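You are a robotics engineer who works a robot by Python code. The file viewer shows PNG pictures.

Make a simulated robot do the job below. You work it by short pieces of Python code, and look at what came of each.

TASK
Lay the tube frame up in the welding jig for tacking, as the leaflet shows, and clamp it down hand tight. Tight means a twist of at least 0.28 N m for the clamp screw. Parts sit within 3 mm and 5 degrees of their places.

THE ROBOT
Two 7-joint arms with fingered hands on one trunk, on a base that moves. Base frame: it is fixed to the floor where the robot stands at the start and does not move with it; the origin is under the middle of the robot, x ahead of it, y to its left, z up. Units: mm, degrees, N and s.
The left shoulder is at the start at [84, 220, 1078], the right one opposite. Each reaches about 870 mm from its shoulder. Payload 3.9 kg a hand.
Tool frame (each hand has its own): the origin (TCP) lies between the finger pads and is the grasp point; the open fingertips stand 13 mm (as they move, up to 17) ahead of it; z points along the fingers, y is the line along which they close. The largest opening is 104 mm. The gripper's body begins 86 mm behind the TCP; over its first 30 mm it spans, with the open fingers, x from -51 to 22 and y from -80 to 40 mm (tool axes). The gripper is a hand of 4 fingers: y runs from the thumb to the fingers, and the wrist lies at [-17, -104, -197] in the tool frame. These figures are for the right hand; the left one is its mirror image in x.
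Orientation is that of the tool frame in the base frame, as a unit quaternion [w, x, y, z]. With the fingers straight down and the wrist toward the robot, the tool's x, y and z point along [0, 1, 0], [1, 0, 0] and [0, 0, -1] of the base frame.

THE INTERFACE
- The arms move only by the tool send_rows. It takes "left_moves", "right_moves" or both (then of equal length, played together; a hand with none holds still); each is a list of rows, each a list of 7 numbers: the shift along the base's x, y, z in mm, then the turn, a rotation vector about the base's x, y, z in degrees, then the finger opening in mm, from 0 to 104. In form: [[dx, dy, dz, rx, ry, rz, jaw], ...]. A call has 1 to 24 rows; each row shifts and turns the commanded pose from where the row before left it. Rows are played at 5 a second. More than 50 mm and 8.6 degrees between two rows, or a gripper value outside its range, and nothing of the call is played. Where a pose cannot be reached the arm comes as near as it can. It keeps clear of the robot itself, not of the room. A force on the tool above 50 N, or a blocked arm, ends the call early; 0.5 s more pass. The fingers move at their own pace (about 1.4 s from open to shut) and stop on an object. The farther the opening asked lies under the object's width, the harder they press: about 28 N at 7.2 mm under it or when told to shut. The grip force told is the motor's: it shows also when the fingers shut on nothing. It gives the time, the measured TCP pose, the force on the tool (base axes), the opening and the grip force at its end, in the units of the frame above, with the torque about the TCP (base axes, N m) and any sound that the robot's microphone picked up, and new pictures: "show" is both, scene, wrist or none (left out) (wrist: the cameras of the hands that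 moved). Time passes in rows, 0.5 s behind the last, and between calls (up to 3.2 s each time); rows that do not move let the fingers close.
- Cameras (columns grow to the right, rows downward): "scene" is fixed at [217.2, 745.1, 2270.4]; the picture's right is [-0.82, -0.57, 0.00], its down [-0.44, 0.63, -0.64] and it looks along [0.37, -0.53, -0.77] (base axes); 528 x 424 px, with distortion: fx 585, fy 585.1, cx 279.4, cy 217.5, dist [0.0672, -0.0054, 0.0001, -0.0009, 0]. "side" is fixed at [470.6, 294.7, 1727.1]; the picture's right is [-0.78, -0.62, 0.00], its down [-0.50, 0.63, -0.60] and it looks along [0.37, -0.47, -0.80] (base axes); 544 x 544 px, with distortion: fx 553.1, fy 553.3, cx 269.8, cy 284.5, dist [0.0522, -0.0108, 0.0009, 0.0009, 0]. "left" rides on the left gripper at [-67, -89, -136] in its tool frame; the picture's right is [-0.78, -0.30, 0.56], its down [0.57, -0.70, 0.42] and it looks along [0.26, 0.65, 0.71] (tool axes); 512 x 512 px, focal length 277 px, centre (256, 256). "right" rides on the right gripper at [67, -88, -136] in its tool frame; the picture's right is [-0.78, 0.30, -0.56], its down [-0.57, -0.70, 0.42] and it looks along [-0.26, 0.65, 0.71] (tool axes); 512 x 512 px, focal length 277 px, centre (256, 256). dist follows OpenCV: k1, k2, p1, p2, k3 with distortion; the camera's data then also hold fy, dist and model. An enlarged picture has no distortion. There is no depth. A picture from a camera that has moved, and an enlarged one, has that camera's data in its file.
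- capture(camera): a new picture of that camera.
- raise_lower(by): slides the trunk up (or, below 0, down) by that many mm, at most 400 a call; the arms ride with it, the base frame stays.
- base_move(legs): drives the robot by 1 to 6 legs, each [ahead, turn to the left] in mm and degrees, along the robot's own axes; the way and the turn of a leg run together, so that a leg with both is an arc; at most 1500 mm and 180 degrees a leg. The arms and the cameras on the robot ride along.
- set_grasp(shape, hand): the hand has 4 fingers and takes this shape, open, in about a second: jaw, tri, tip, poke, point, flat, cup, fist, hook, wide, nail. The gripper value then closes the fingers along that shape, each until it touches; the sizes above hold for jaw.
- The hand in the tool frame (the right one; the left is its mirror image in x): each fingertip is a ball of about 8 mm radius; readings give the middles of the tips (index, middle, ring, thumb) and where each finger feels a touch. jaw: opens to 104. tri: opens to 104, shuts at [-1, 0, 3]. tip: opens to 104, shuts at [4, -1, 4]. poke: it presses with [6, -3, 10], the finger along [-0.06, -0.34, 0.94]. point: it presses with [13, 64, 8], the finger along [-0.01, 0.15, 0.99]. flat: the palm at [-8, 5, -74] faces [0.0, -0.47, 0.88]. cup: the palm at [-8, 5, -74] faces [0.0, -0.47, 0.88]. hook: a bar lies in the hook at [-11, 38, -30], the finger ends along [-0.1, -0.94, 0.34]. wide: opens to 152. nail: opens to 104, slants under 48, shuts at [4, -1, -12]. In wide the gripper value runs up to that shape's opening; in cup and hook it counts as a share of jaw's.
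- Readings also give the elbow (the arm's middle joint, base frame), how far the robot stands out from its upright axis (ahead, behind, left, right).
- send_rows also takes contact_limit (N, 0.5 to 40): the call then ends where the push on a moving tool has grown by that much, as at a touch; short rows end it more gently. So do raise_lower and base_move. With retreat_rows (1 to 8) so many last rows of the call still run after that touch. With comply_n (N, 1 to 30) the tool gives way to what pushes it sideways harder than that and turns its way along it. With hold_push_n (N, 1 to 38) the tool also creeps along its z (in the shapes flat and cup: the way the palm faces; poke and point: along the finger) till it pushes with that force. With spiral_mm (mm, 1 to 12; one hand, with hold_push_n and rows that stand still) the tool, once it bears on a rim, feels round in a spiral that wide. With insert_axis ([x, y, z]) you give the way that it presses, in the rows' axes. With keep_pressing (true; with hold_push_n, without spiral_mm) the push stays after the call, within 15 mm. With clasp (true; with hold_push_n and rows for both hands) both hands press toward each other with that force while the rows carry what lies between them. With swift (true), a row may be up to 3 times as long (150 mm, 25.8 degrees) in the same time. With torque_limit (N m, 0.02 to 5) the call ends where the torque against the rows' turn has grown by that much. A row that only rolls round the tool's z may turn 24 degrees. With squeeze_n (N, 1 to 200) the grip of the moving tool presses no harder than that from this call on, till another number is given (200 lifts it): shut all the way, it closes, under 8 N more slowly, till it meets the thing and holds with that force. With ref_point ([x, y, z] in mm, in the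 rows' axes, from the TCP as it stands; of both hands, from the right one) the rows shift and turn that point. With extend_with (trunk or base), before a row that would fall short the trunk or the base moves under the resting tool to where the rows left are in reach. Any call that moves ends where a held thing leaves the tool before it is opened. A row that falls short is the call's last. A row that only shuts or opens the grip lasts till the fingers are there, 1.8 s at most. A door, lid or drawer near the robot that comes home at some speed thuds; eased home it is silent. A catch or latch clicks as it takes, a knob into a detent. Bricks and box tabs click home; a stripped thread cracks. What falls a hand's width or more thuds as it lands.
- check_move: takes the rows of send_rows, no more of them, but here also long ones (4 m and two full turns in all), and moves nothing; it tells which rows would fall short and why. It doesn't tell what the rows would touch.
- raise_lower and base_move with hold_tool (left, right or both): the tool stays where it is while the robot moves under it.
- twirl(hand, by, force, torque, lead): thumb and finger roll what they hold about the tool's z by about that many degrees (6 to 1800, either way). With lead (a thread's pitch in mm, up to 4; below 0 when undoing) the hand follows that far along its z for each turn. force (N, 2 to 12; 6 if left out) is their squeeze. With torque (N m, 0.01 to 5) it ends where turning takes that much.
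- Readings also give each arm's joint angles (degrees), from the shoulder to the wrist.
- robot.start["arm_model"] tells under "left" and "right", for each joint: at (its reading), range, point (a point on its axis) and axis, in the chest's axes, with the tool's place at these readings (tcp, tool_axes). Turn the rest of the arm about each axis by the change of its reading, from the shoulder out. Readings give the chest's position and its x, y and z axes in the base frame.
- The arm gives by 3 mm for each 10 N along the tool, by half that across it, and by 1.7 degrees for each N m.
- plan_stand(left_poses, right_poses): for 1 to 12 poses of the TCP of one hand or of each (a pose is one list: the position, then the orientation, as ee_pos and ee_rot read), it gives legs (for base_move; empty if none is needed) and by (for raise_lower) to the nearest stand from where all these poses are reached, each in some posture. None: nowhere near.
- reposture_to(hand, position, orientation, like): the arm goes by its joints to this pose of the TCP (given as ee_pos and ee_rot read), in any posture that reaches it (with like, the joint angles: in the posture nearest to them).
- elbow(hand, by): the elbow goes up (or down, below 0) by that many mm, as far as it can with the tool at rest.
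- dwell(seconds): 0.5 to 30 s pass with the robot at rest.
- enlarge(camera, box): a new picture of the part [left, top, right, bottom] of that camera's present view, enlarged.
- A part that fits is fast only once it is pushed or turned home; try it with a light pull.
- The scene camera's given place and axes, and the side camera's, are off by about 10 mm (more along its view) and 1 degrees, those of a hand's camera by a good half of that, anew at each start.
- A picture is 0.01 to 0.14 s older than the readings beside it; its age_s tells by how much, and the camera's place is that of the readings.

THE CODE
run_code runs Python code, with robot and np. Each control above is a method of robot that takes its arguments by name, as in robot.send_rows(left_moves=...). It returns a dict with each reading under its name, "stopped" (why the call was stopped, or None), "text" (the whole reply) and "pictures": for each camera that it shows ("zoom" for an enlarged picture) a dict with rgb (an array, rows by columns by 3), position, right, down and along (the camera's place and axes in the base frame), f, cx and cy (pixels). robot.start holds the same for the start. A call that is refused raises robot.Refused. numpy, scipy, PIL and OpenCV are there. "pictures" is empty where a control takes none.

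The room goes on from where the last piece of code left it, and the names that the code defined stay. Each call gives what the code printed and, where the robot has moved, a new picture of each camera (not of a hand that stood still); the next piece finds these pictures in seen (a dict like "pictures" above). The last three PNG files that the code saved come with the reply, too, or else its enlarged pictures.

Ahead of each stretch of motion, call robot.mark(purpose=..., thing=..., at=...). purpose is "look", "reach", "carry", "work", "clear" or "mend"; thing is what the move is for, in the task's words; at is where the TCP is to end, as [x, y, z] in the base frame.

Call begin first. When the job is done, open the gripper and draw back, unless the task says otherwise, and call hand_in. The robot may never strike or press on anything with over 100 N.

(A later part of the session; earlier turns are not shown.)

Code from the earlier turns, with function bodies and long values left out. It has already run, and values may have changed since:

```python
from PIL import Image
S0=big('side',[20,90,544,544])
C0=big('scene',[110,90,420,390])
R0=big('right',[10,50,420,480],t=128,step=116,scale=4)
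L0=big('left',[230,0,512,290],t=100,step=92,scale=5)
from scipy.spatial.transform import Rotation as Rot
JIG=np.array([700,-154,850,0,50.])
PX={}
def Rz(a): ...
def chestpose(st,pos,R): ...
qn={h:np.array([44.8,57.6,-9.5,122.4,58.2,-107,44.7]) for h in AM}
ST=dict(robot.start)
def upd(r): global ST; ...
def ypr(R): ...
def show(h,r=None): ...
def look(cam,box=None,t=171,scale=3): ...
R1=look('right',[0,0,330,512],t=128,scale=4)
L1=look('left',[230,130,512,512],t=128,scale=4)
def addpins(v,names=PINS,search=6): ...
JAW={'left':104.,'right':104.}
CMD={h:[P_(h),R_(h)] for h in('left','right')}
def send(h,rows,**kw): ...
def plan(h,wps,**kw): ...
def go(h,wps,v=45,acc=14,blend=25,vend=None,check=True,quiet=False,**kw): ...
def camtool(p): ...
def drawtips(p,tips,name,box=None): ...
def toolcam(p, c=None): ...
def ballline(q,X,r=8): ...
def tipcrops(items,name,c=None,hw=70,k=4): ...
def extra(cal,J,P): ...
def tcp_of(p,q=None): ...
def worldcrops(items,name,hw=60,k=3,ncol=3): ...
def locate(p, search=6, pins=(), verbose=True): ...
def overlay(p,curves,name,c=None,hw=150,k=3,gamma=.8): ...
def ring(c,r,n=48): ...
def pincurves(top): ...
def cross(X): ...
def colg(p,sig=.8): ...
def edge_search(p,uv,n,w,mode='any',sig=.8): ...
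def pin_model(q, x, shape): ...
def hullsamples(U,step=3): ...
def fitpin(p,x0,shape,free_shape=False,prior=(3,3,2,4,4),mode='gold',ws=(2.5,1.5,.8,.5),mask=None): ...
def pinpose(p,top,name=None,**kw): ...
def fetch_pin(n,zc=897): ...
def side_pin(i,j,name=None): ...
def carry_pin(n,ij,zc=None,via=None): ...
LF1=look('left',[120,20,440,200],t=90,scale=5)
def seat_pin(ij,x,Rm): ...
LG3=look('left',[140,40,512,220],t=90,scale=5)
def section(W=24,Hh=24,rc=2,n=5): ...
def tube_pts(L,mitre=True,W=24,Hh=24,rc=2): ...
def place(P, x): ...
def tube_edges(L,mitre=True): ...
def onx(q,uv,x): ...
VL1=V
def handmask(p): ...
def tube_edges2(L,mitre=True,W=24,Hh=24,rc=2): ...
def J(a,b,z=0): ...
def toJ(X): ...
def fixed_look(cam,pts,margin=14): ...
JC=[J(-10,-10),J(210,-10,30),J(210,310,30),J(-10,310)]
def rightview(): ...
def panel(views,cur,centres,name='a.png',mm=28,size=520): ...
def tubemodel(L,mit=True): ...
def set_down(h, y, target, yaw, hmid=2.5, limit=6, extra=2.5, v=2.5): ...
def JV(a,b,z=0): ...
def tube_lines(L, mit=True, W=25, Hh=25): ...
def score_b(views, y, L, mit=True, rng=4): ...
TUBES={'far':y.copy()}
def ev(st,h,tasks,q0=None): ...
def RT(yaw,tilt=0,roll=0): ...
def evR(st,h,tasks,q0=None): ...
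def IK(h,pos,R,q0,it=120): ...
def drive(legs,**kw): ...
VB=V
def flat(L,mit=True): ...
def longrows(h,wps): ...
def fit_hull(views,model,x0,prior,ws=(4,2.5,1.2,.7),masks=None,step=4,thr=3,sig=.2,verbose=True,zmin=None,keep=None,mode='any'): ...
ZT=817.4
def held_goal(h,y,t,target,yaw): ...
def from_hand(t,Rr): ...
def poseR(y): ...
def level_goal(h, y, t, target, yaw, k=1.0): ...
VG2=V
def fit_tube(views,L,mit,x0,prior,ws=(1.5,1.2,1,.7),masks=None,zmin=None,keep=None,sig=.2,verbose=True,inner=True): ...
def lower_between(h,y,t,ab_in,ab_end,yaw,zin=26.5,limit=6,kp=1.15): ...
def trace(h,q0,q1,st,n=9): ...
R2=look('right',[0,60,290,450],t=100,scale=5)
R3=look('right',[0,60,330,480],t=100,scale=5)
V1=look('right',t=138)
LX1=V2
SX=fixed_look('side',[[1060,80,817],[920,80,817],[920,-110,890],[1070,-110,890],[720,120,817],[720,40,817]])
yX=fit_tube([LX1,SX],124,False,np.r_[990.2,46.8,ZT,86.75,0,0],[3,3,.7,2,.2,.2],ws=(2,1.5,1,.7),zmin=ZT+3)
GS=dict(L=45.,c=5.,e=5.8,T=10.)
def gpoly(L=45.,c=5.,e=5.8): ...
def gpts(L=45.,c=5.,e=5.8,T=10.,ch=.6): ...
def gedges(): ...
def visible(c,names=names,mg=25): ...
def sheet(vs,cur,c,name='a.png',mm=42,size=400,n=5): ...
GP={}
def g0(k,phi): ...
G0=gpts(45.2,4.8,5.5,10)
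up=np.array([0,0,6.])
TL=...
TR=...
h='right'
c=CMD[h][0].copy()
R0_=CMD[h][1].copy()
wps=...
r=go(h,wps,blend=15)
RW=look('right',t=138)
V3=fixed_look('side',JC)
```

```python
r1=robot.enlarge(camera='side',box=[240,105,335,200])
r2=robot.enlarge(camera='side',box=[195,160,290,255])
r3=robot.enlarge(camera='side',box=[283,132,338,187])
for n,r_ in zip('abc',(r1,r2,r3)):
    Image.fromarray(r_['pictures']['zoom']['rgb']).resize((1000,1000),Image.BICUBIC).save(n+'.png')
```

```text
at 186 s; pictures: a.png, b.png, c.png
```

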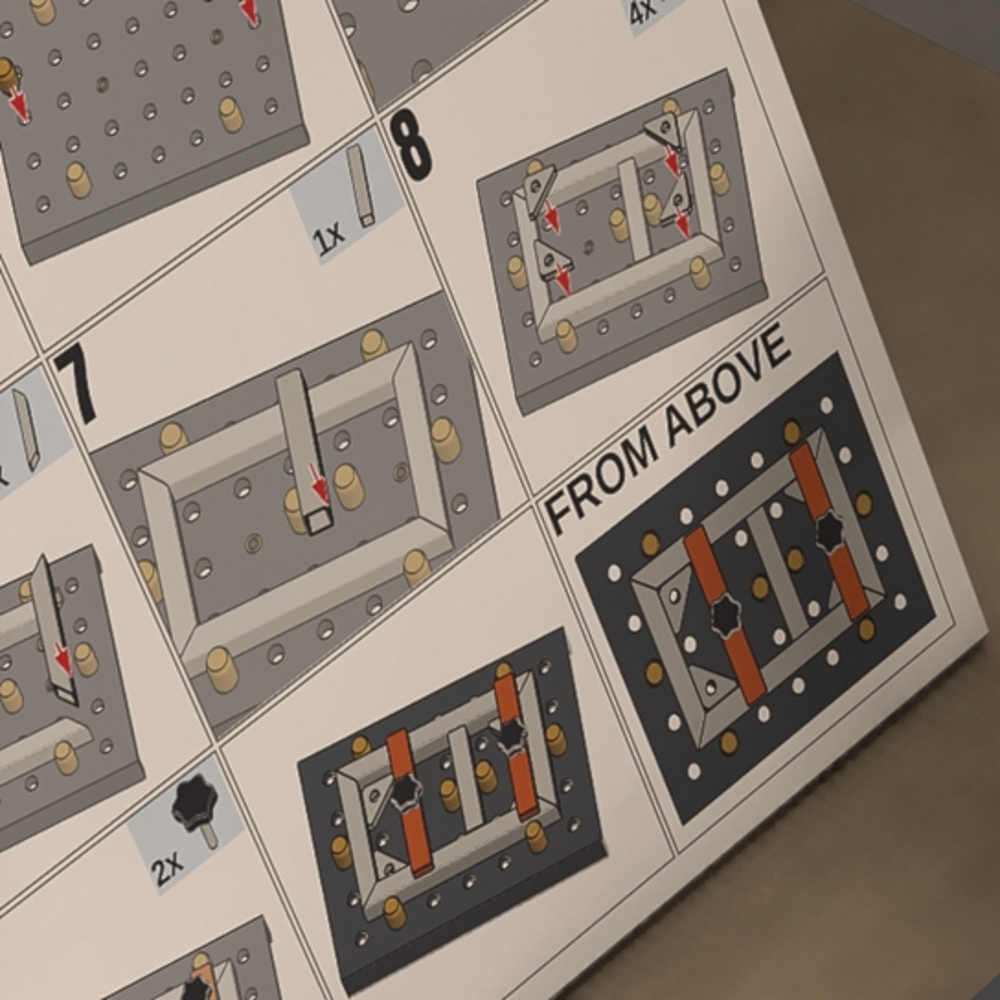

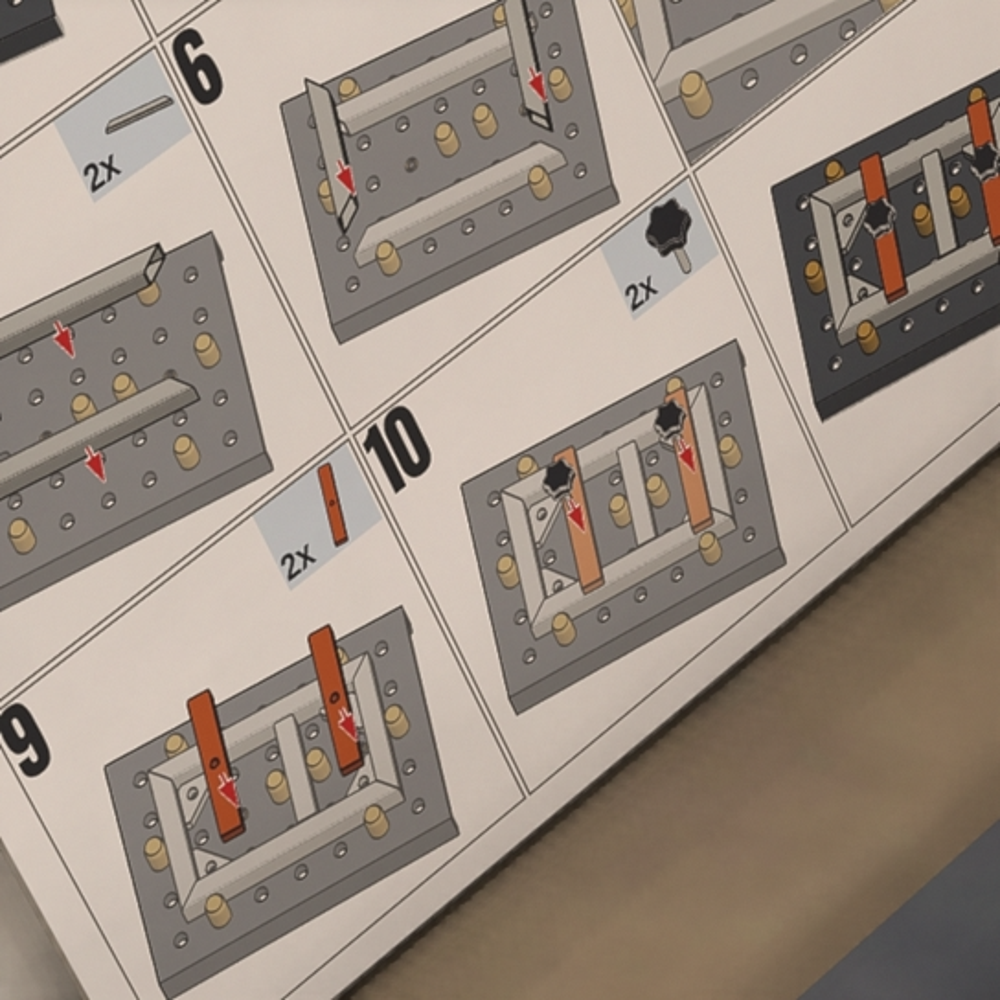

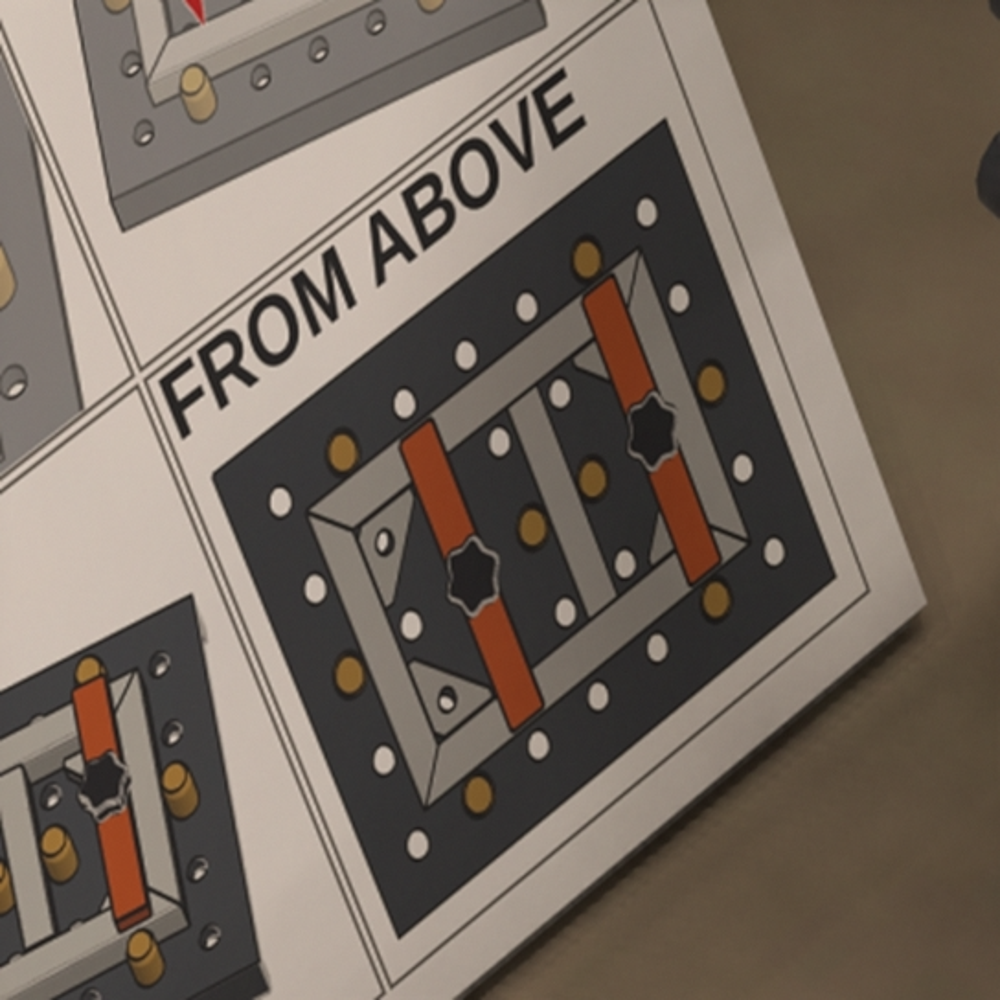

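```python
h='left'
t,Rr=locate(LX1,verbose=False)
ax=np.array([np.cos(np.radians(yX[3]-90)),np.sin(np.radians(yX[3]-90)),0])
gX=np.r_[yX[:2],ZT+18.8]+33.5*ax;RgX=RT(yX[3]-180,0,5)
CMD[h]=[t.copy(),Rr.copy()]
robot.mark(purpose='reach',thing='cross tube',at=[float(v) for v in gX.round()])
r=upd(robot.set_grasp(shape='tri',hand='left'));JAW[h]=104
show(h,r)
wps=[(gX+[-8,4,92],RT(yX[3]-180,0,4),60),(gX+[0,0,50],RgX,42),(gX+[0,0,0.5],RgX,40)]
r=go(h,wps,v=32,acc=10,blend=20,vend=3)
V1=look('left',t=138);t,Rr=locate(V1);print(t-gX)
SX2=fixed_look('side',[[1060,80,817],[920,80,817],[920,-110,890],[1070,-110,890]])
Image.fromarray(V1['rgb']).save('a.png');Image.fromarray(SX2['rgb']).save('b.png')
```

```text
t=187.3 left pos [940.6  71.6 945.7] ypr [-92.52   0.23  -0.01] F [0.3, 0.2, 0.5] T [0.0, -0.03, -0.04] gap 95.8 grip 0.1 stop None
    left_fingertips: [[-12.3, 58.0, 3.9], [11.2, 59.5, 4.4], [29.4, -7.1, -48.3], [0.5, -59.3, 0.6]]
    left_joint angles: [60.0, 72.7, -56.1, 93.8, 123.2, -76.8, -72.0]
t=190.3 left pos [1022.5   45.8  837.7] ypr [-93.21   0.02   4.81] F [-0.3, 0.7, 0.8] T [0.01, -0.02, 0.0] gap 40.0 grip 0.0 stop None
    left_fingertips: [[-8.8, 28.2, 4.9], [11.1, 28.3, 3.6], [29.8, -7.3, -54.5], [0.8, -29.2, 3.1]]
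    left_joint angles: [59.6, 50.8, -59.8, 68.5, 114.0, -71.8, -84.2]
    left joints allow a turn about the tool's z of: [100.0, -50.0]
located: n 3 rms px 0.15 own [ 0.   -0.03 -0.02 -0.22  1.45 -1.08] sd [0.38 0.52 0.67] tcp [1023.81   44.69  836.26] ypr [-93.25  -0.05   4.73] tcp-cmd [ 0.44 -0.36 -0.44]
[ 0.44436754 -0.35544676  0.06094866]
at 190 s; pictures: scene, left, side, a.png, b.png
```

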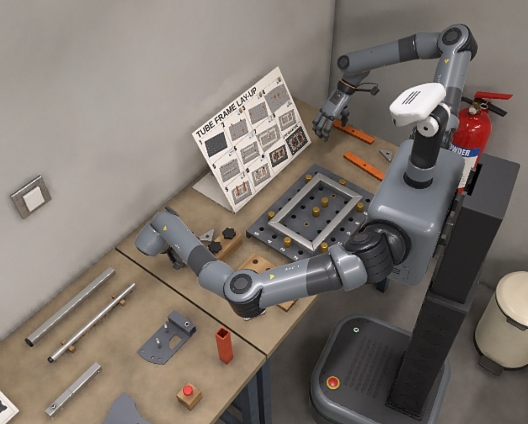

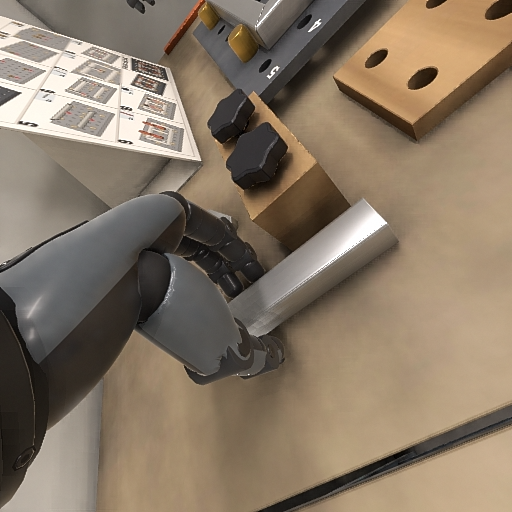

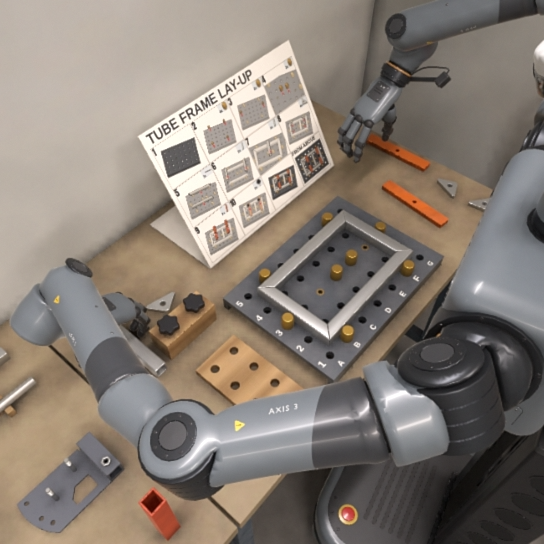

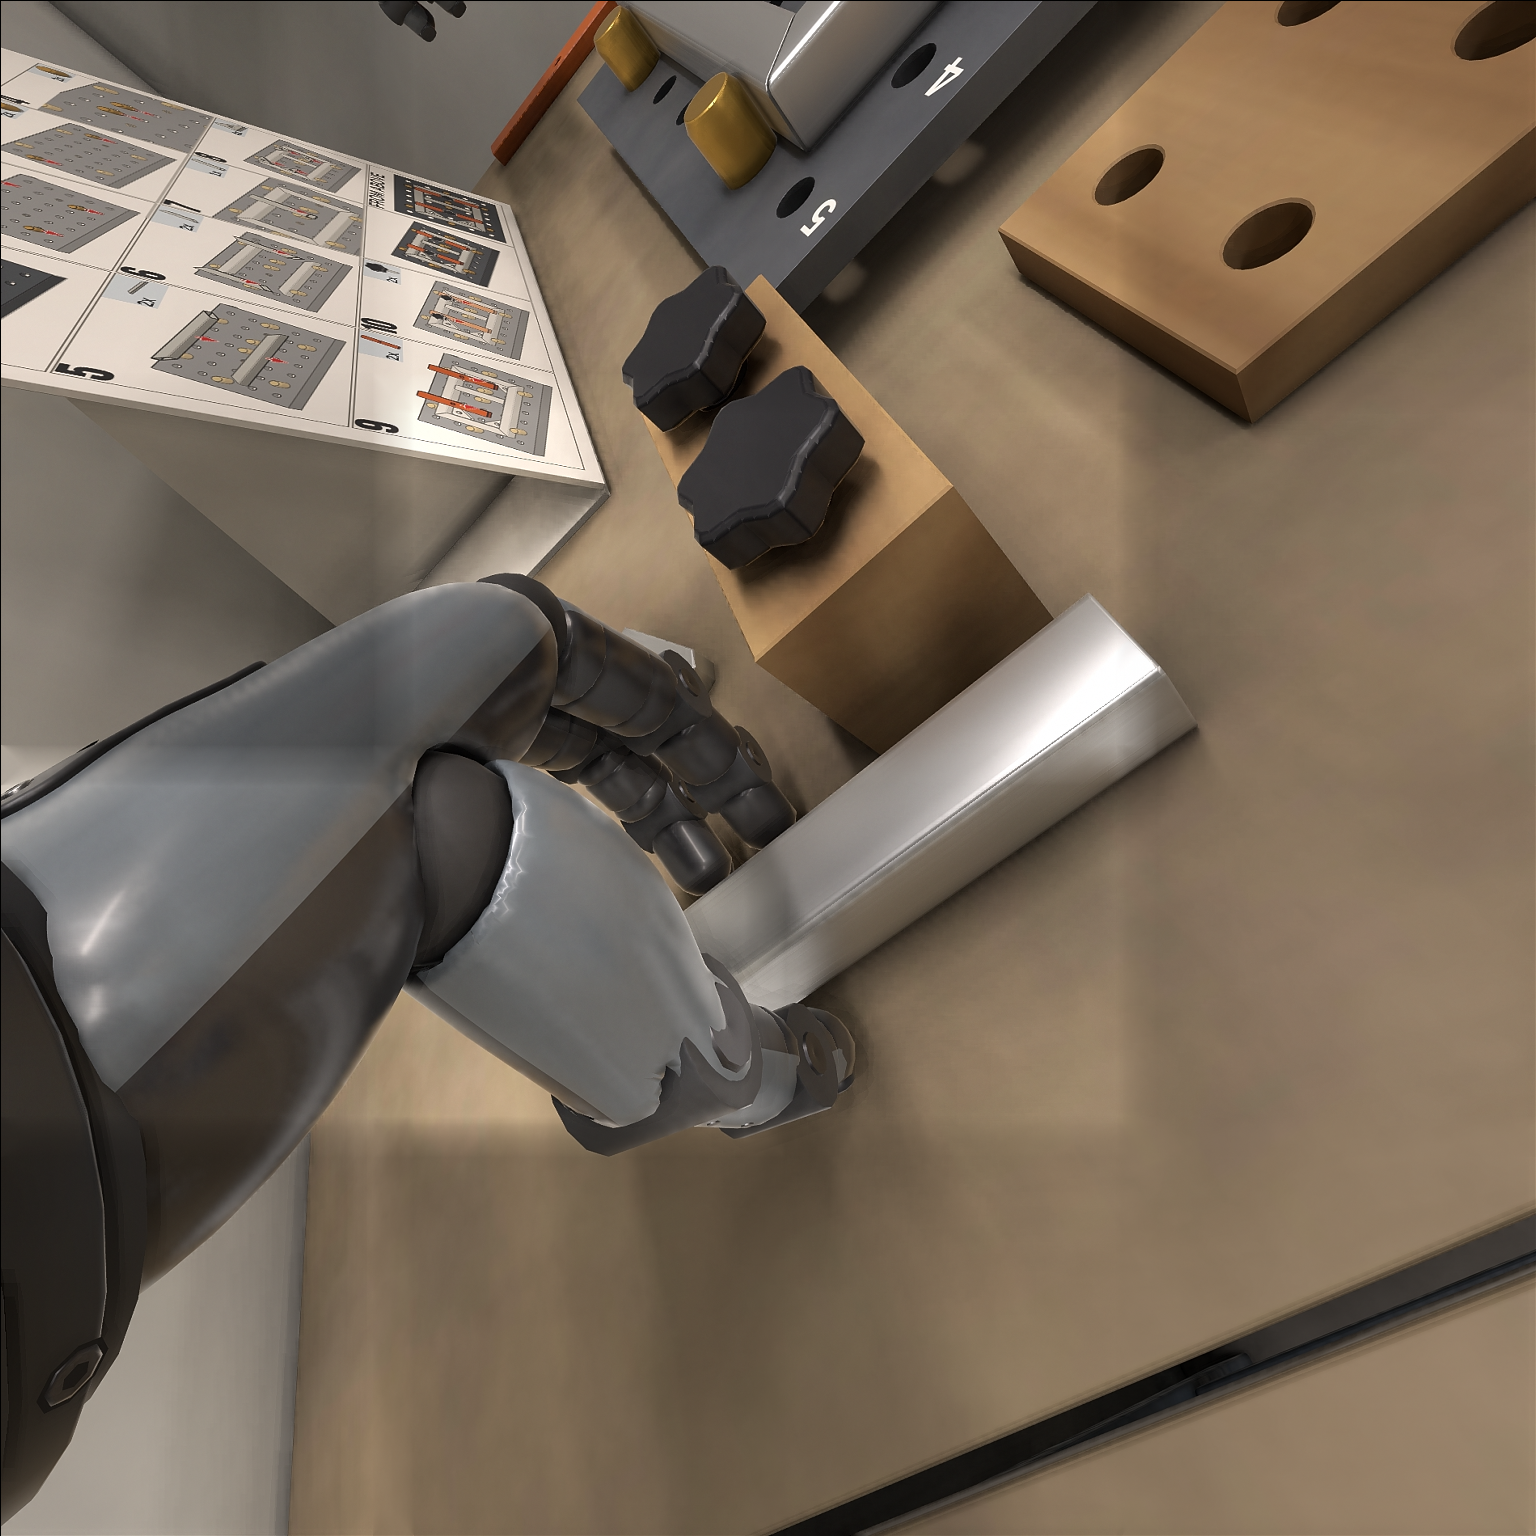

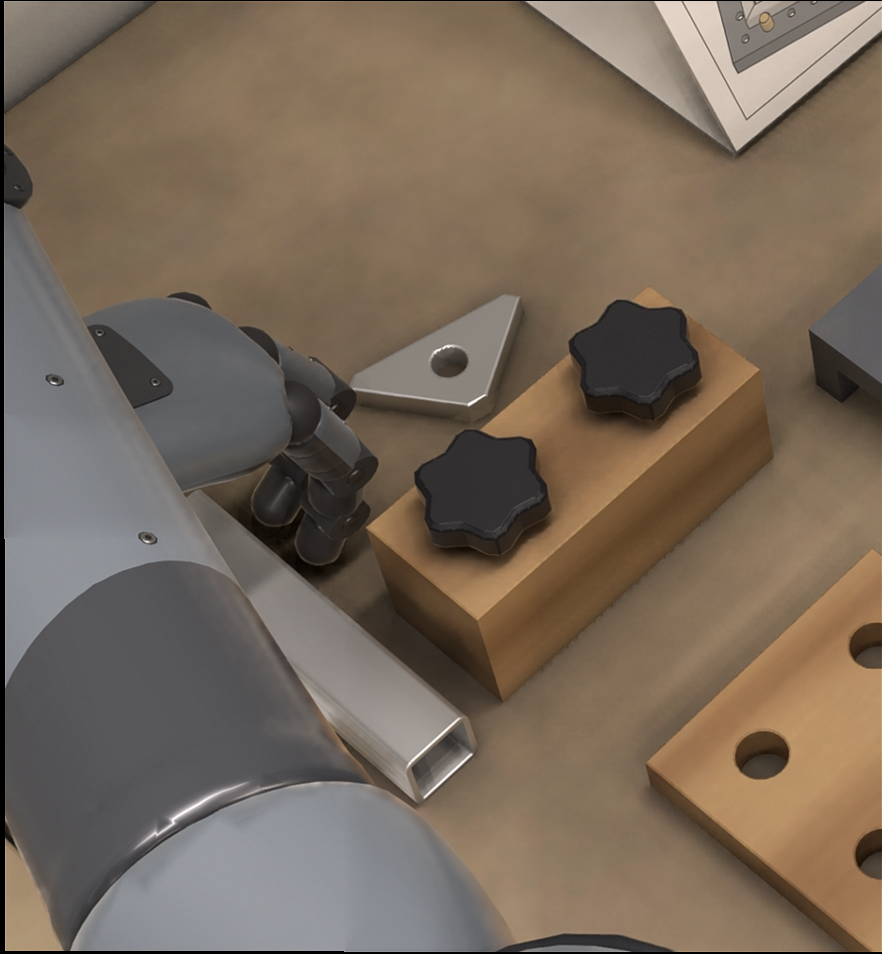

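```python
XK1=V1
print(ST['left_elbow'])
r=send(h,[[0,0,0,0,0,0,4]]+[[0,0,0,0,0,0,4]]);show(h,r)
V1=look('left',t=138);t,Rr=locate(V1)
y=fit_tube([V1],124,False,yX,[1.5,1.5,.3,1.5,.5,.3],ws=(1.5,1,.7),zmin=ZT+3)
tube_t=Rr.T@(y[:3]-t);tube_R=Rr.T@poseR(y);print(tube_t)
CMD[h]=[t.copy(),Rr.copy()]
e,Rg=level_goal(h,y,t,J(100,175,40),JIG[3]+90);Rg=RT(ypr(Rg)[0],0,1);print(e,ypr(Rg))
c=t.copy()
wps=[(c+[0,2,18],Rr),(c+[-25,6,70],),(np.array([950,-10,945.]),),(np.array([880,-150,940.]),Rg),(e+[4,25,16],Rg),(e,)]
print(len(plan(h,wps,v=48,acc=16)),robot.check_move(left_moves=plan(h,wps,v=48,acc=16))['text'])
```

```text
[688.8, 182.9, 1115.3]
t=191.9 left pos [1022.5   45.9  837.5] ypr [-93.21   0.02   4.81] F [-0.9, 1.0, 0.1] T [-0.02, 0.0, 0.03] gap 20.0 grip 27.9 stop None
    left_mean force: [-0.14, 0.03, 0.49]
    left_fingertips: [[-7.5, 17.9, 4.5], [11.3, 18.2, 3.1], [30.3, -7.6, -58.4], [-0.5, -17.1, 2.0]]
    left_touch: [[-7.7, 12.6, 3.2], [10.9, 13.1, 3.1], -, [-0.4, -12.7, 2.2]]
    left_joint angles: [59.6, 50.8, -59.8, 68.5, 114.0, -71.8, -84.2]
    left joints allow a turn about the tool's z of: [100.0, -50.0]
located: n 2 rms px 0.21 own [-0.01 -0.   -0.   -0.34  1.22 -0.82] sd [0.45 0.64 0.75] tcp [1023.76   44.53  836.  ] ypr [-93.28  -0.03   4.73] tcp-cmd [ 0.39 -0.52 -0.7 ]
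tube J [ 280.36 -213.54  -31.71] yaw 90.38 roll,pitch [0.03 0.27] sd [0.12 0.3  0.3  0.31 0.5  0.27] inl [(122, 122)] cost 1.8
[-34.89648489  -0.05998751  15.49512519]
[ 821.29751934 -333.22870319  907.86769876] [-93.65714481   0.           1.        ]
14 every row is in reach
left fingertips at the last pose, as now bent (base frame): [[810.0, -349.0, 906.0], [829.0, -350.0, 907.0], [849.0, -327.0, 968.0], [821.0, -315.0, 908.0]]
at 192 s; pictures: scene, left, side, 2061_zoom.png, 2062_zoom.png, 2063_zoom.png
```

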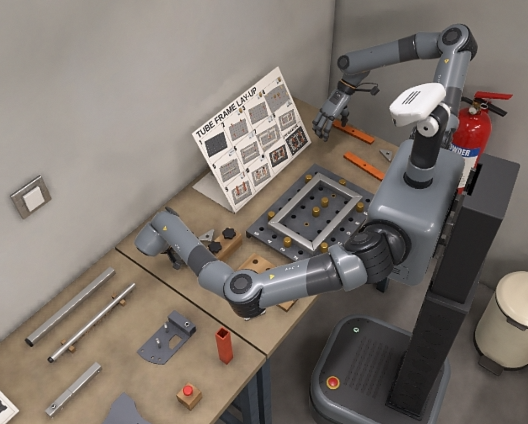

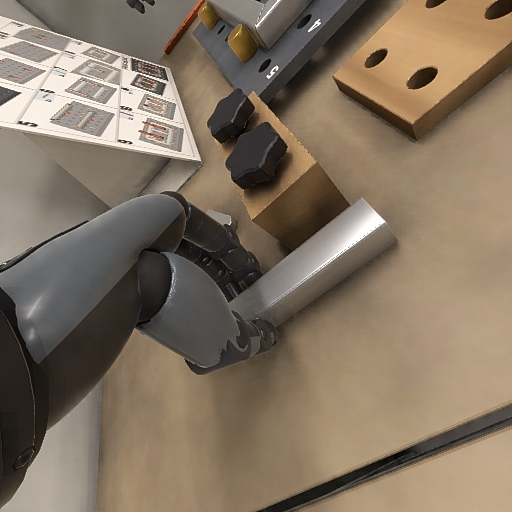

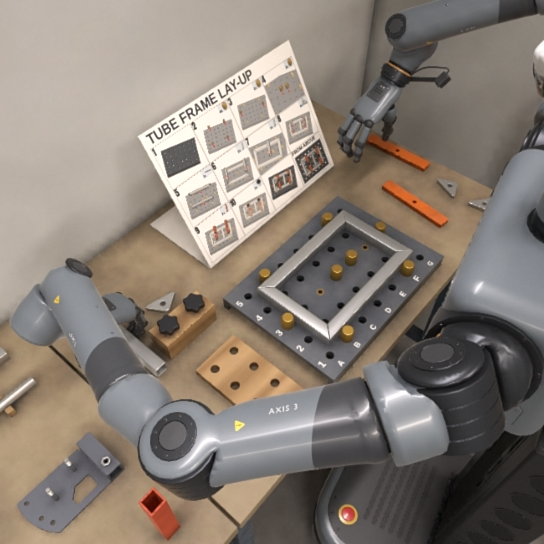

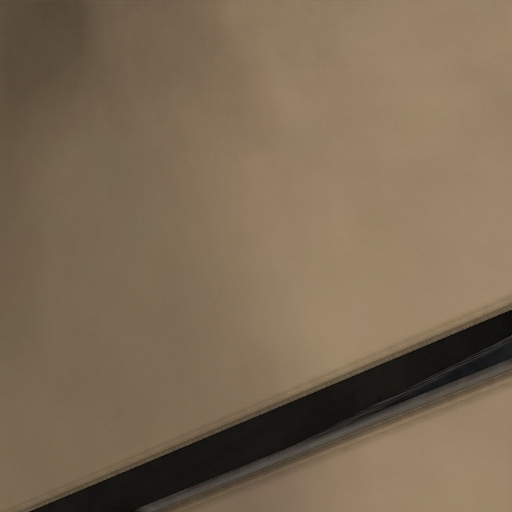

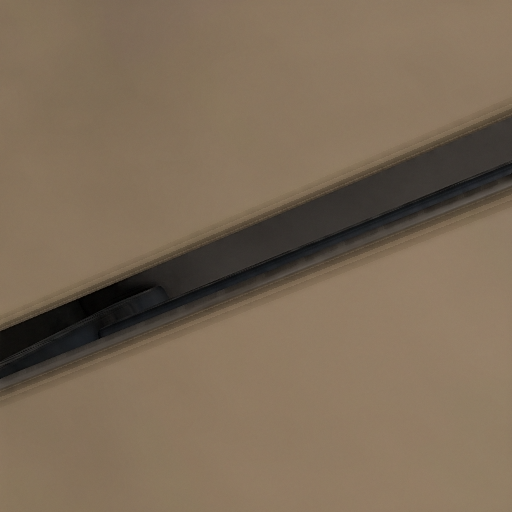

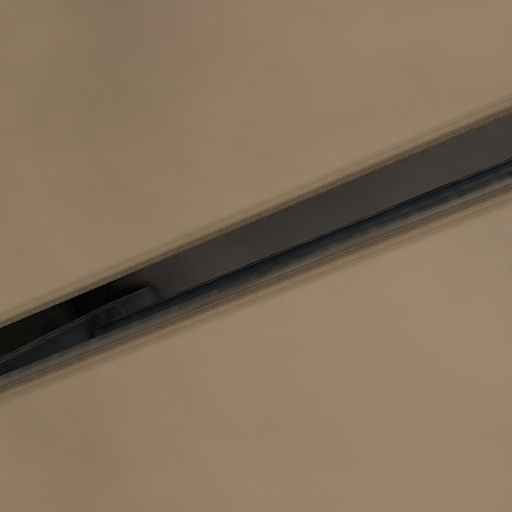

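```python
robot.mark(purpose='carry',thing='cross tube',at=[float(v) for v in (e-[0,0,40]).round()])
Rg=RT(-93.4,0,0);e=e+[0,0,2]
wps=[(c+[0,2,18],Rr),(c+[-25,6,72],),(np.array([950,-10,950.]),RT(-93.4,0,2)),(np.array([880,-150,942.]),Rg),(e+[4,25,16],Rg),(e,)]
r=go(h,wps,v=48,acc=16)
V1=look('left',t=138);t,Rr=locate(V1)
y0=from_hand(t,Rr);print(toJ(y0),y0[3:])
V2=look('right',t=138);locate(V2)
V3=fixed_look('side',JC)
for dro in (0,):
    y0=from_hand(t,Rz(0)@Rot.from_rotvec(np.radians(-5)*JV(0,-1,0)).as_matrix()@Rr);print(toJ(y0),y0[3:])
    y=fit_tube([V1,V2,V3],124,False,y0,[2,2,2,1.5,2,5],ws=(4,3,2,1.5,1,.7))
panel([V1,V2,V3],[place(tube_edges2(124,False,25,25,2.5),y)],[y[:3]+[0,0,12]],mm=90,size=640)
```

```text
t=195.1 left pos [ 820.6 -333.2  912.4] ypr [-93.21   0.35   0.1 ] F [0.7, 0.1, -2.4] T [0.04, -0.08, 0.0] gap 19.3 grip 27.9 stop None
    left_fingertips: [[-7.5, 17.9, 4.5], [11.3, 18.2, 3.1], [29.5, -5.1, -64.3], [-0.5, -17.1, 2.0]]
    left_touch: [[-7.9, 13.1, 3.5], [10.5, 12.6, 3.6], -, [0.6, -11.8, 1.5]]
    left_joint angles: [73.0, 36.1, -76.8, 120.0, 80.1, -50.7, -5.4]
    left joints allow a turn about the tool's z of: [180.0, -150.0]
located: n 8 rms px 0.1 own [-0.13 -0.04 -0.09 -0.53  1.   -1.49] sd [0.27 0.23 0.13] tcp [ 821.53 -333.76  910.88] ypr [-93.39   0.26   0.29] tcp-cmd [ 0.23 -0.54  1.01]
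[ 98.8568314  175.59556487  45.81259537] [86.97520186 -0.29024639  4.70175814]
located: n 9 rms px 0.08 own [-0.02 -0.   -0.06  0.76  2.48 -0.49] sd [0.31 0.27 0.28] tcp [ 905.74 -601.66  924.94] ypr [75.57 -0.08 -0.08] tcp-cmd [ 0.74 -1.66 -0.06]
[100.3554005  175.59556487  42.83782503] [86.99948923 -0.26602801 -0.29824219]
tube J [ 99.93 176.61  43.05] yaw 90.72 roll,pitch [1.12 0.99] sd [0.05 0.1  0.05 0.09 0.46 0.09] inl [(230, 231), (182, 188), (174, 182)] cost 12.6
at 195 s; pictures: scene, left, side, a.png
```

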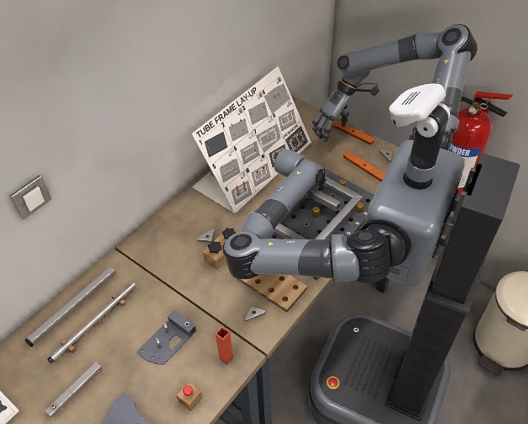

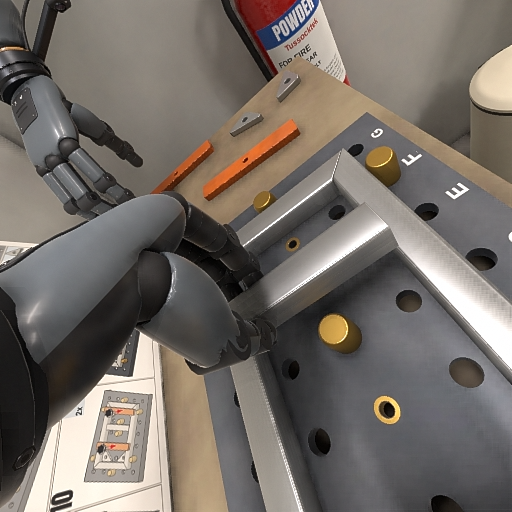

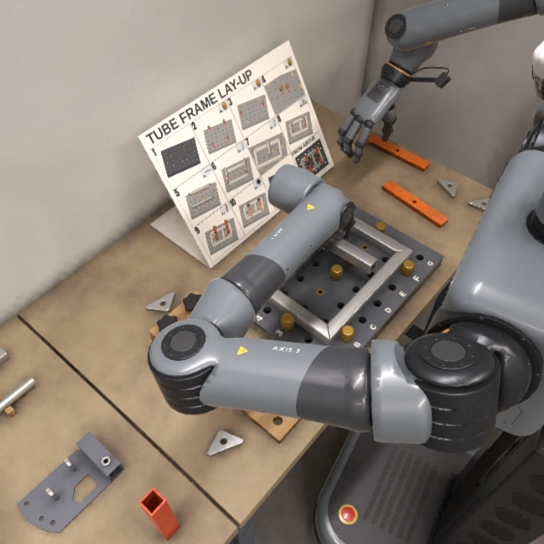

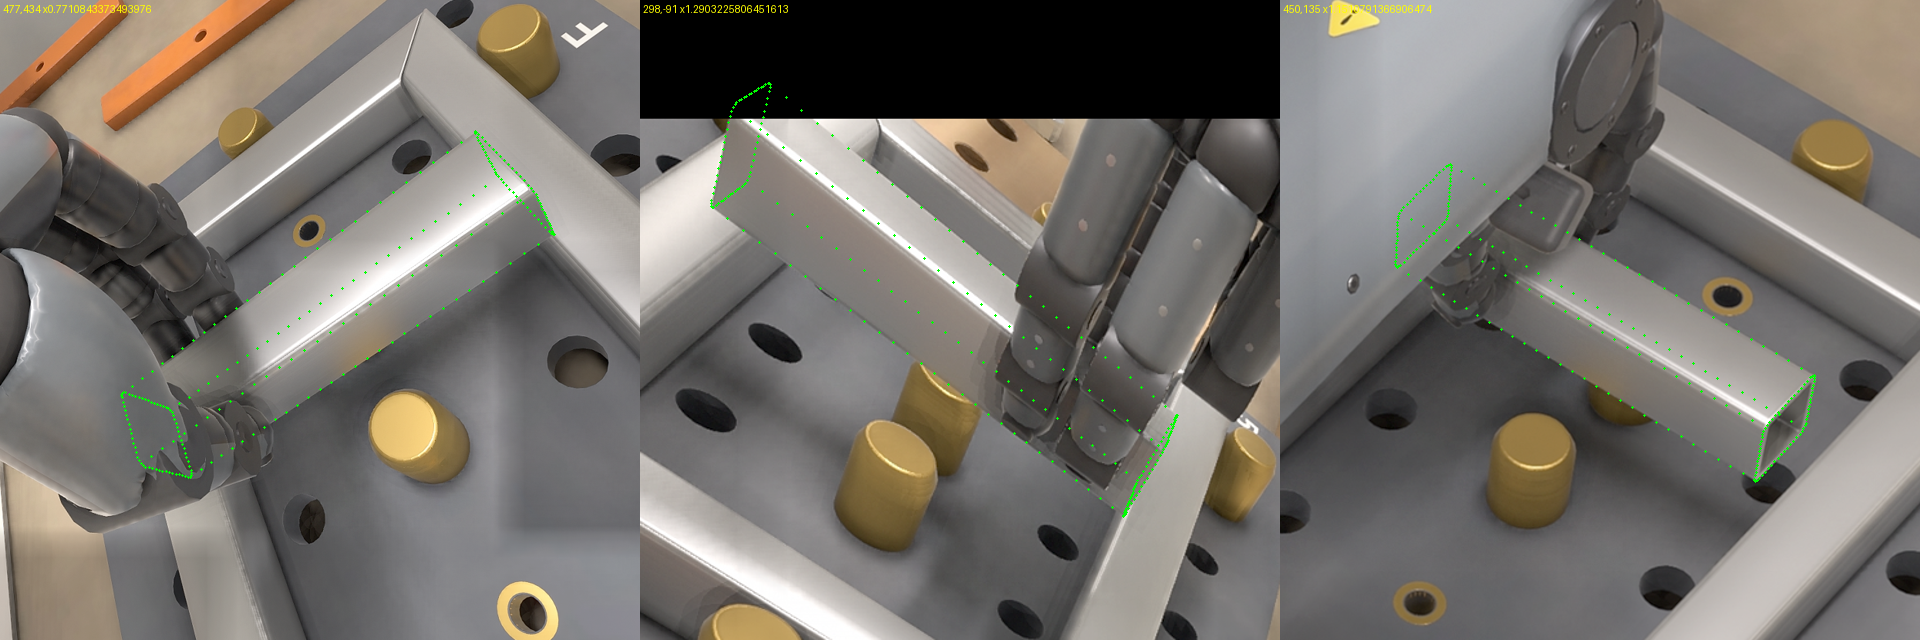

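```python
CMD[h][0]=t.copy()
r=lower_between(h,y,t,(99.9,175.0),(99.9,175.0),JIG[3]+90,zin=28,kp=0.0)
V1=look('left',t=138);t2,Rr2=locate(V1)
V2=look('right',t=138);locate(V2)
V3=fixed_look('side',JC)
y2=fit_tube([V1,V2,V3],124,False,np.r_[J(99.9,175,toJ(t2)[2]-toJ(t)[2]+toJ(y)[2]),JIG[3]+90,0,0],[2,2,2,1.5,2,2],ws=(2,1.5,1,.7),keep=lambda X:X[:,2]>JIG[2]+18)
panel([V1,V2,V3],[place(tube_edges2(124,False,25,25,2.5),y2)],[y2[:3]+[0,0,12]],mm=90,size=640)
```

```text
t=198.6 left pos [ 820.8 -331.5  869.7] ypr [-93.67   0.     0.11] F [-0.5, 0.2, 1.1] T [-0.06, -0.05, 0.02] gap 18.8 grip 27.8 stop stopped in row 13 (left hand): the force on the tool changed by as much as was asked; the commanded pose now lies on the row's line, as far along as the tool got
    left_fingertips: [[-7.5, 17.9, 4.5], [10.5, 16.9, 2.7], [29.5, -5.1, -64.3], [-1.1, -18.6, 2.1]]
    left_touch: [[-9.4, 13.6, 3.9], [11.4, 12.0, 2.5], -, [-0.9, -11.7, 3.1]]
    left_joint angles: [69.2, 34.7, -80.2, 117.2, 76.6, -47.7, -8.3]
    left joints allow a turn about the tool's z of: [170.0, -110.0]
    stopped in row 13 (left hand): the force on the tool changed by as much as was asked; the commanded pose now lies on the row's line, as far along as the tool got
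located: n 4 rms px 0.13 own [ 0.   -0.02 -0.02 -0.65  1.21 -1.04] sd [0.25 0.18 0.11] tcp [ 821.98 -331.73  868.52] ypr [-93.91  -0.16   0.15] tcp-cmd [ 1.18 -0.23 -1.18]
located: n 8 rms px 0.08 own [ 0.01  0.   -0.04 -0.92  2.05 -0.33] sd [0.3  0.21 0.28] tcp [ 905.22 -601.47  925.05] ypr [75.56 -0.08 -0.06] tcp-cmd [ 0.22 -1.47  0.05]
tube J [100.03 174.69  -0.  ] yaw 91.96 roll,pitch [ 0.13 -0.02] sd [0.07 0.27 0.11 0.15 1.16 0.13] inl [(114, 114), (81, 88), (75, 77)] cost 5.6
at 199 s; pictures: scene, left, side, a.png
```

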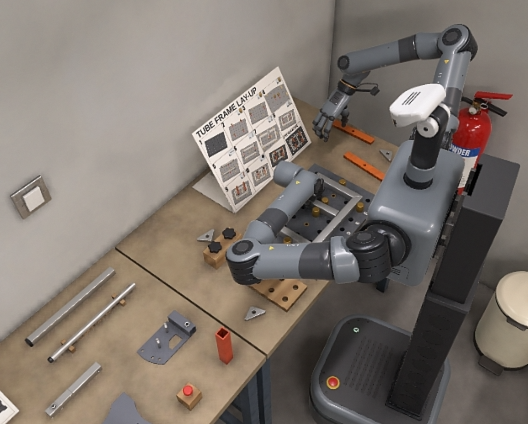

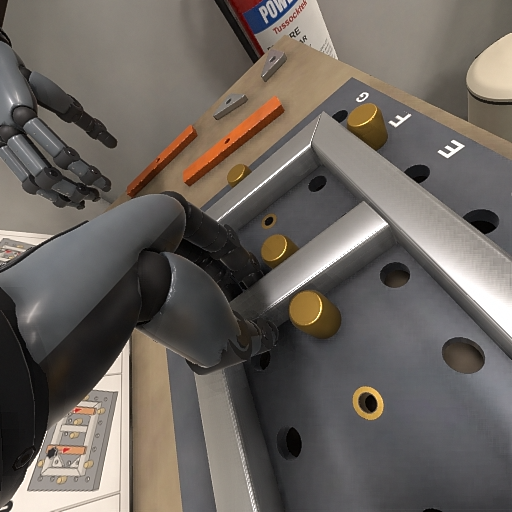

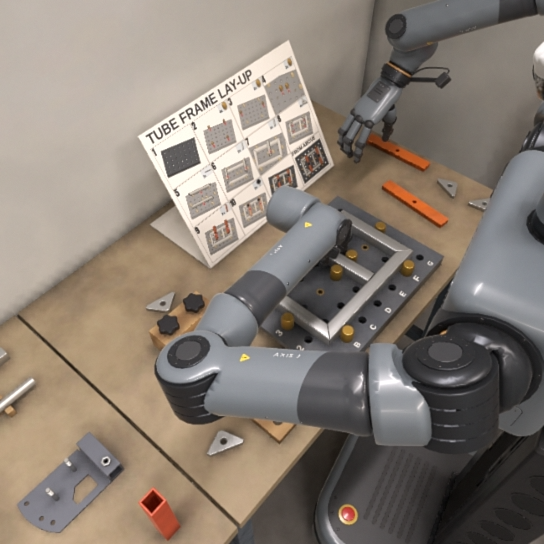

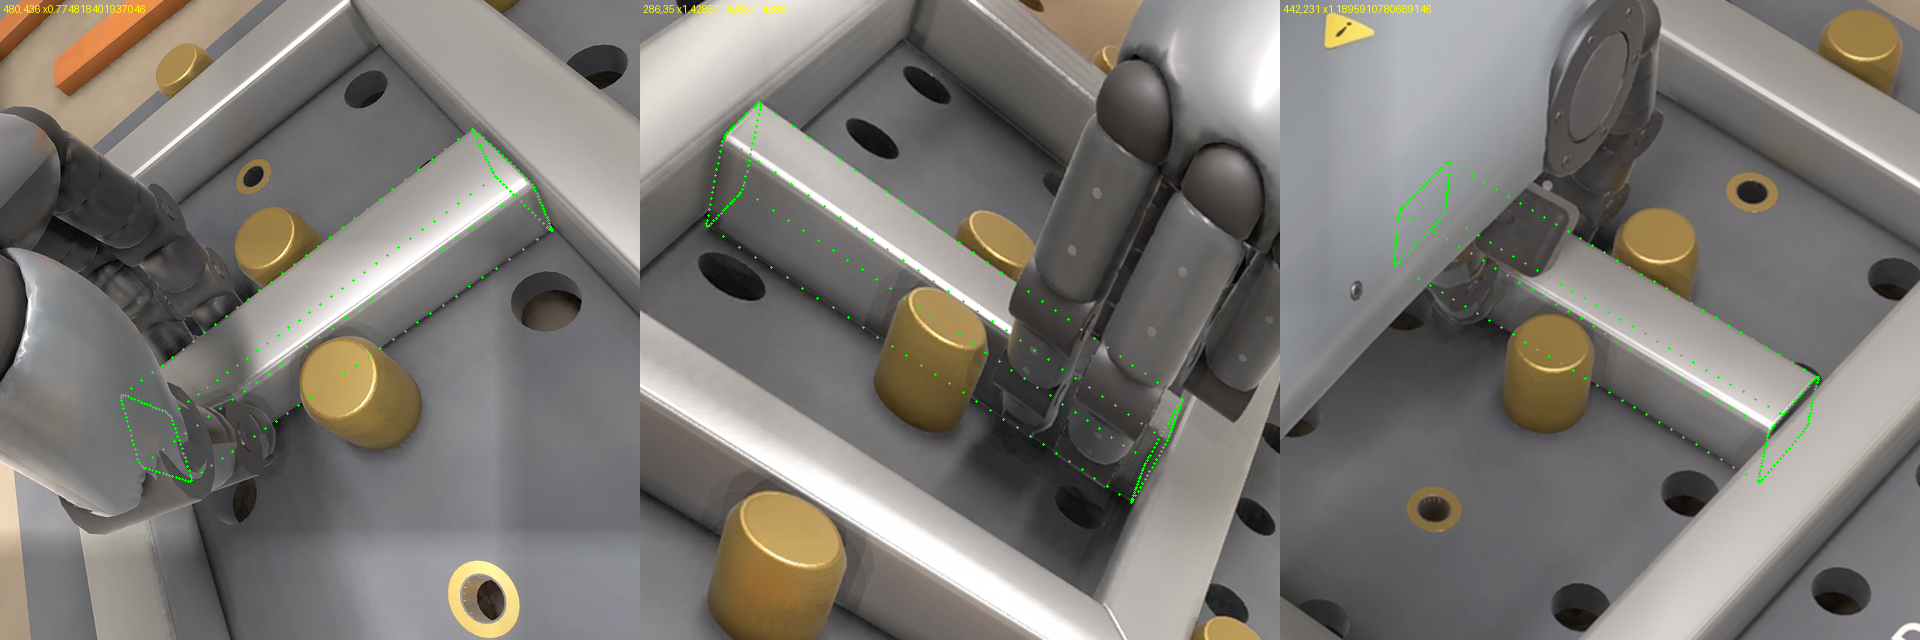

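```python
cc=y2[:3];dR=Rz(-2.0)
d=(J(100,175,0)+dR@(t2-cc))-t2;d[2]=0;print(d)
r=send(h,[[d[0]/2,d[1]/2,0,0,0,-1.0,4]]*2);show(h,r)
V1=look('left',t=138);t2,Rr2=locate(V1)
V3=fixed_look('side',JC)
y2=fit_tube([V1,V3],124,False,np.r_[J(100,175,0),JIG[3]+90.5,0,0],[2,2,.3,1.5,.5,.3],ws=(2,1.5,1,.7),keep=lambda X:X[:,2]>JIG[2]+18)
panel([V1,V3],[place(tube_edges2(124,False,25,25,2.5),y2)],[y2[:3]+[0,0,12]],mm=90,size=640)
```

```text
[-0.1035708  -1.49752167  0.        ]
t=199.2 left pos [ 820.2 -332.6  869.4] ypr [-96.19  -0.21   0.36] F [-0.1, 0.8, 0.5] T [-0.01, -0.06, 0.01] gap 18.8 grip 27.7 stop None
    left_fingertips: [[-7.5, 17.9, 4.5], [10.5, 16.9, 2.7], [29.5, -5.1, -64.3], [-1.1, -18.6, 2.1]]
    left_touch: [[-8.7, 13.8, 4.4], [10.6, 12.0, 2.5], -, [-0.4, -12.6, 2.1]]
    left_joint angles: [69.5, 34.1, -80.0, 116.5, 78.6, -48.1, -11.4]
    left joints allow a turn about the tool's z of: [170.0, -160.0]
located: n 5 rms px 0.16 own [-0.03 -0.02  0.06 -0.65  2.46 -1.12] sd [0.22 0.19 0.11] tcp [ 821.4  -333.52  868.55] ypr [-96.1   -0.19   0.36] tcp-cmd [ 0.71 -0.52 -1.15]
tube J [ 99.55 175.25  -0.02] yaw 89.92 roll,pitch [-0. -0.] sd [0.12 0.24 0.24 0.23 0.49 0.23] inl [(112, 113), (79, 82)] cost 2.2
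at 199 s; pictures: scene, side, a.png
```

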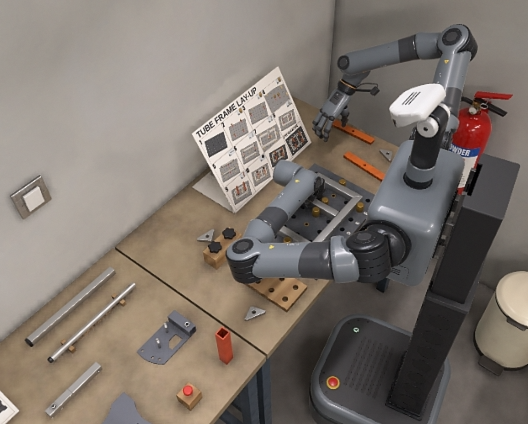

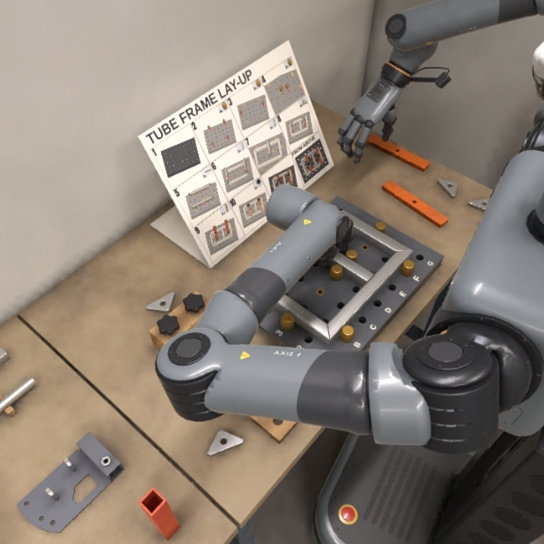

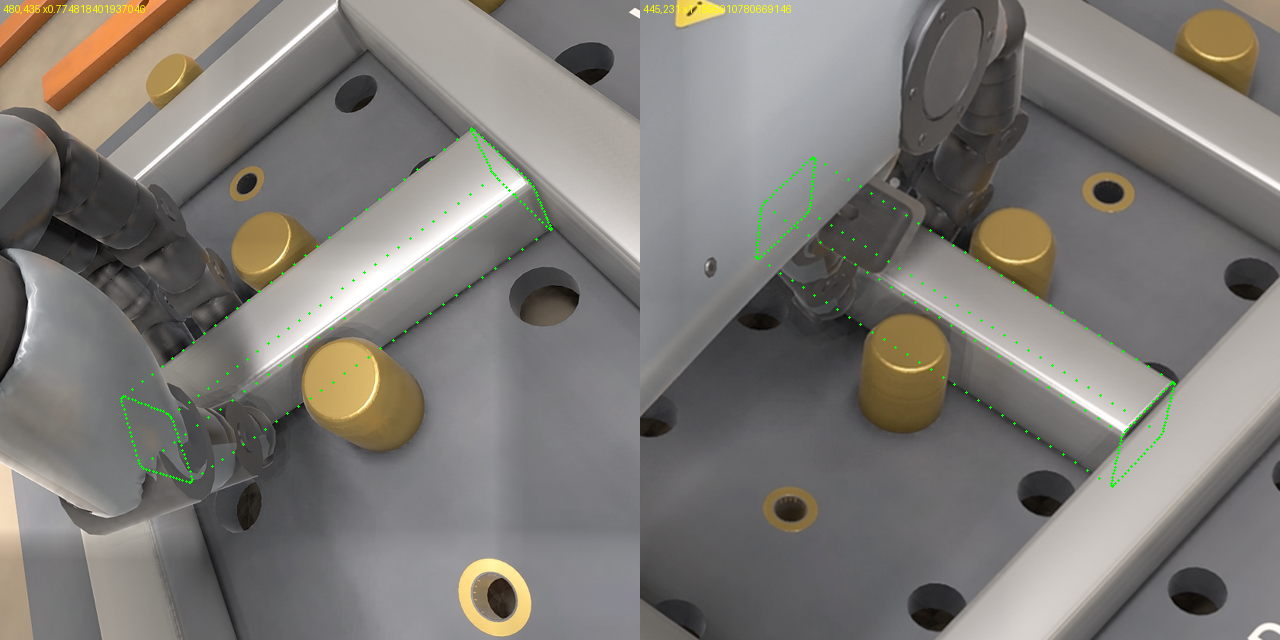

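```python
TUBES['X']=y2.copy()
TL=[('g1',GP['g1'][:3]+up,RT(-31)),('g2',GP['g2'][:3]+up,RT(-17)),('NL',J(55,55,6),RT(-48)),('FL',J(130,70,6),RT(42)),('FR',J(120,235,6),RT(-28)),
    ('k1',np.array([962,-10,880]),RT(-60)),('C3 a',J(100,100,55),RT(-130)),('C3 b',J(100,100,55),RT(40)),('F3 a',J(100,250,55),RT(-130)),('F3 b',J(100,250,55),RT(20))]
TR=[('g3',GP['g3'][:3]+up,RT(GP['g3'][3]+180)),('g4',GP['g4'][:3]+up,RT(139)),('NR',J(65,240,6),RT(22)),('NRh',J(65,240,50),RT(22)),('FL',J(130,70,6),RT(42)),('b1',np.array([773,-603,836]),RT(82)),('b2',np.array([890,-726,836]),RT(87)),('B1',J(100,100,40),RT(87)),('B2',J(100,250,60),RT(87))]
import time;t0=time.time()
def score(st):
    out=[]
    for h_,T in (('left',TL),('right',TR)):
        for n,pos,R in T:
            q,e,m=IK(h_,*chestpose(st,pos,R),qn[h_],it=90);out.append((m-e,h_[0]+n))
    return sorted(out)[:4]
for st in [(340,-250,-4,103),(320,-250,-4,103),(340,-250,-4,160),(340,-240,-10,103),(320,-255,2,103),(345,-245,-4,200),(300,-250,-4,103)]:
    print(st,[(n,round(v)) for v,n in score(st)],round(time.time()-t0))
```

```text
(340, -250, -4, 103) [('rNRh', -18), ('rNR', 3), ('lNL', 4), ('lFL', 7)] 2
(320, -250, -4, 103) [('rNRh', 1), ('rNR', 6), ('lFL', 6), ('lNL', 7)] 4
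(340, -250, -4, 160) [('lFL', 3), ('rNRh', 4), ('lC3 b', 7), ('lF3 b', 9)] 6
(340, -240, -10, 103) [('lNL', -3), ('rNRh', 2), ('rb2', 5), ('rNR', 6)] 8
(320, -255, 2, 103) [('rNRh', -22), ('rNR', 2), ('lFL', 6), ('lNL', 10)] 9
(345, -245, -4, 200) [('rb2', -1), ('lC3 b', 2), ('lFL', 7), ('rNRh', 8)] 11
(300, -250, -4, 103) [('rb2', -2), ('rNRh', 5), ('lFL', 6), ('rNR', 9)] 12
at 199 s; pictures: none, as the robot has not moved
```

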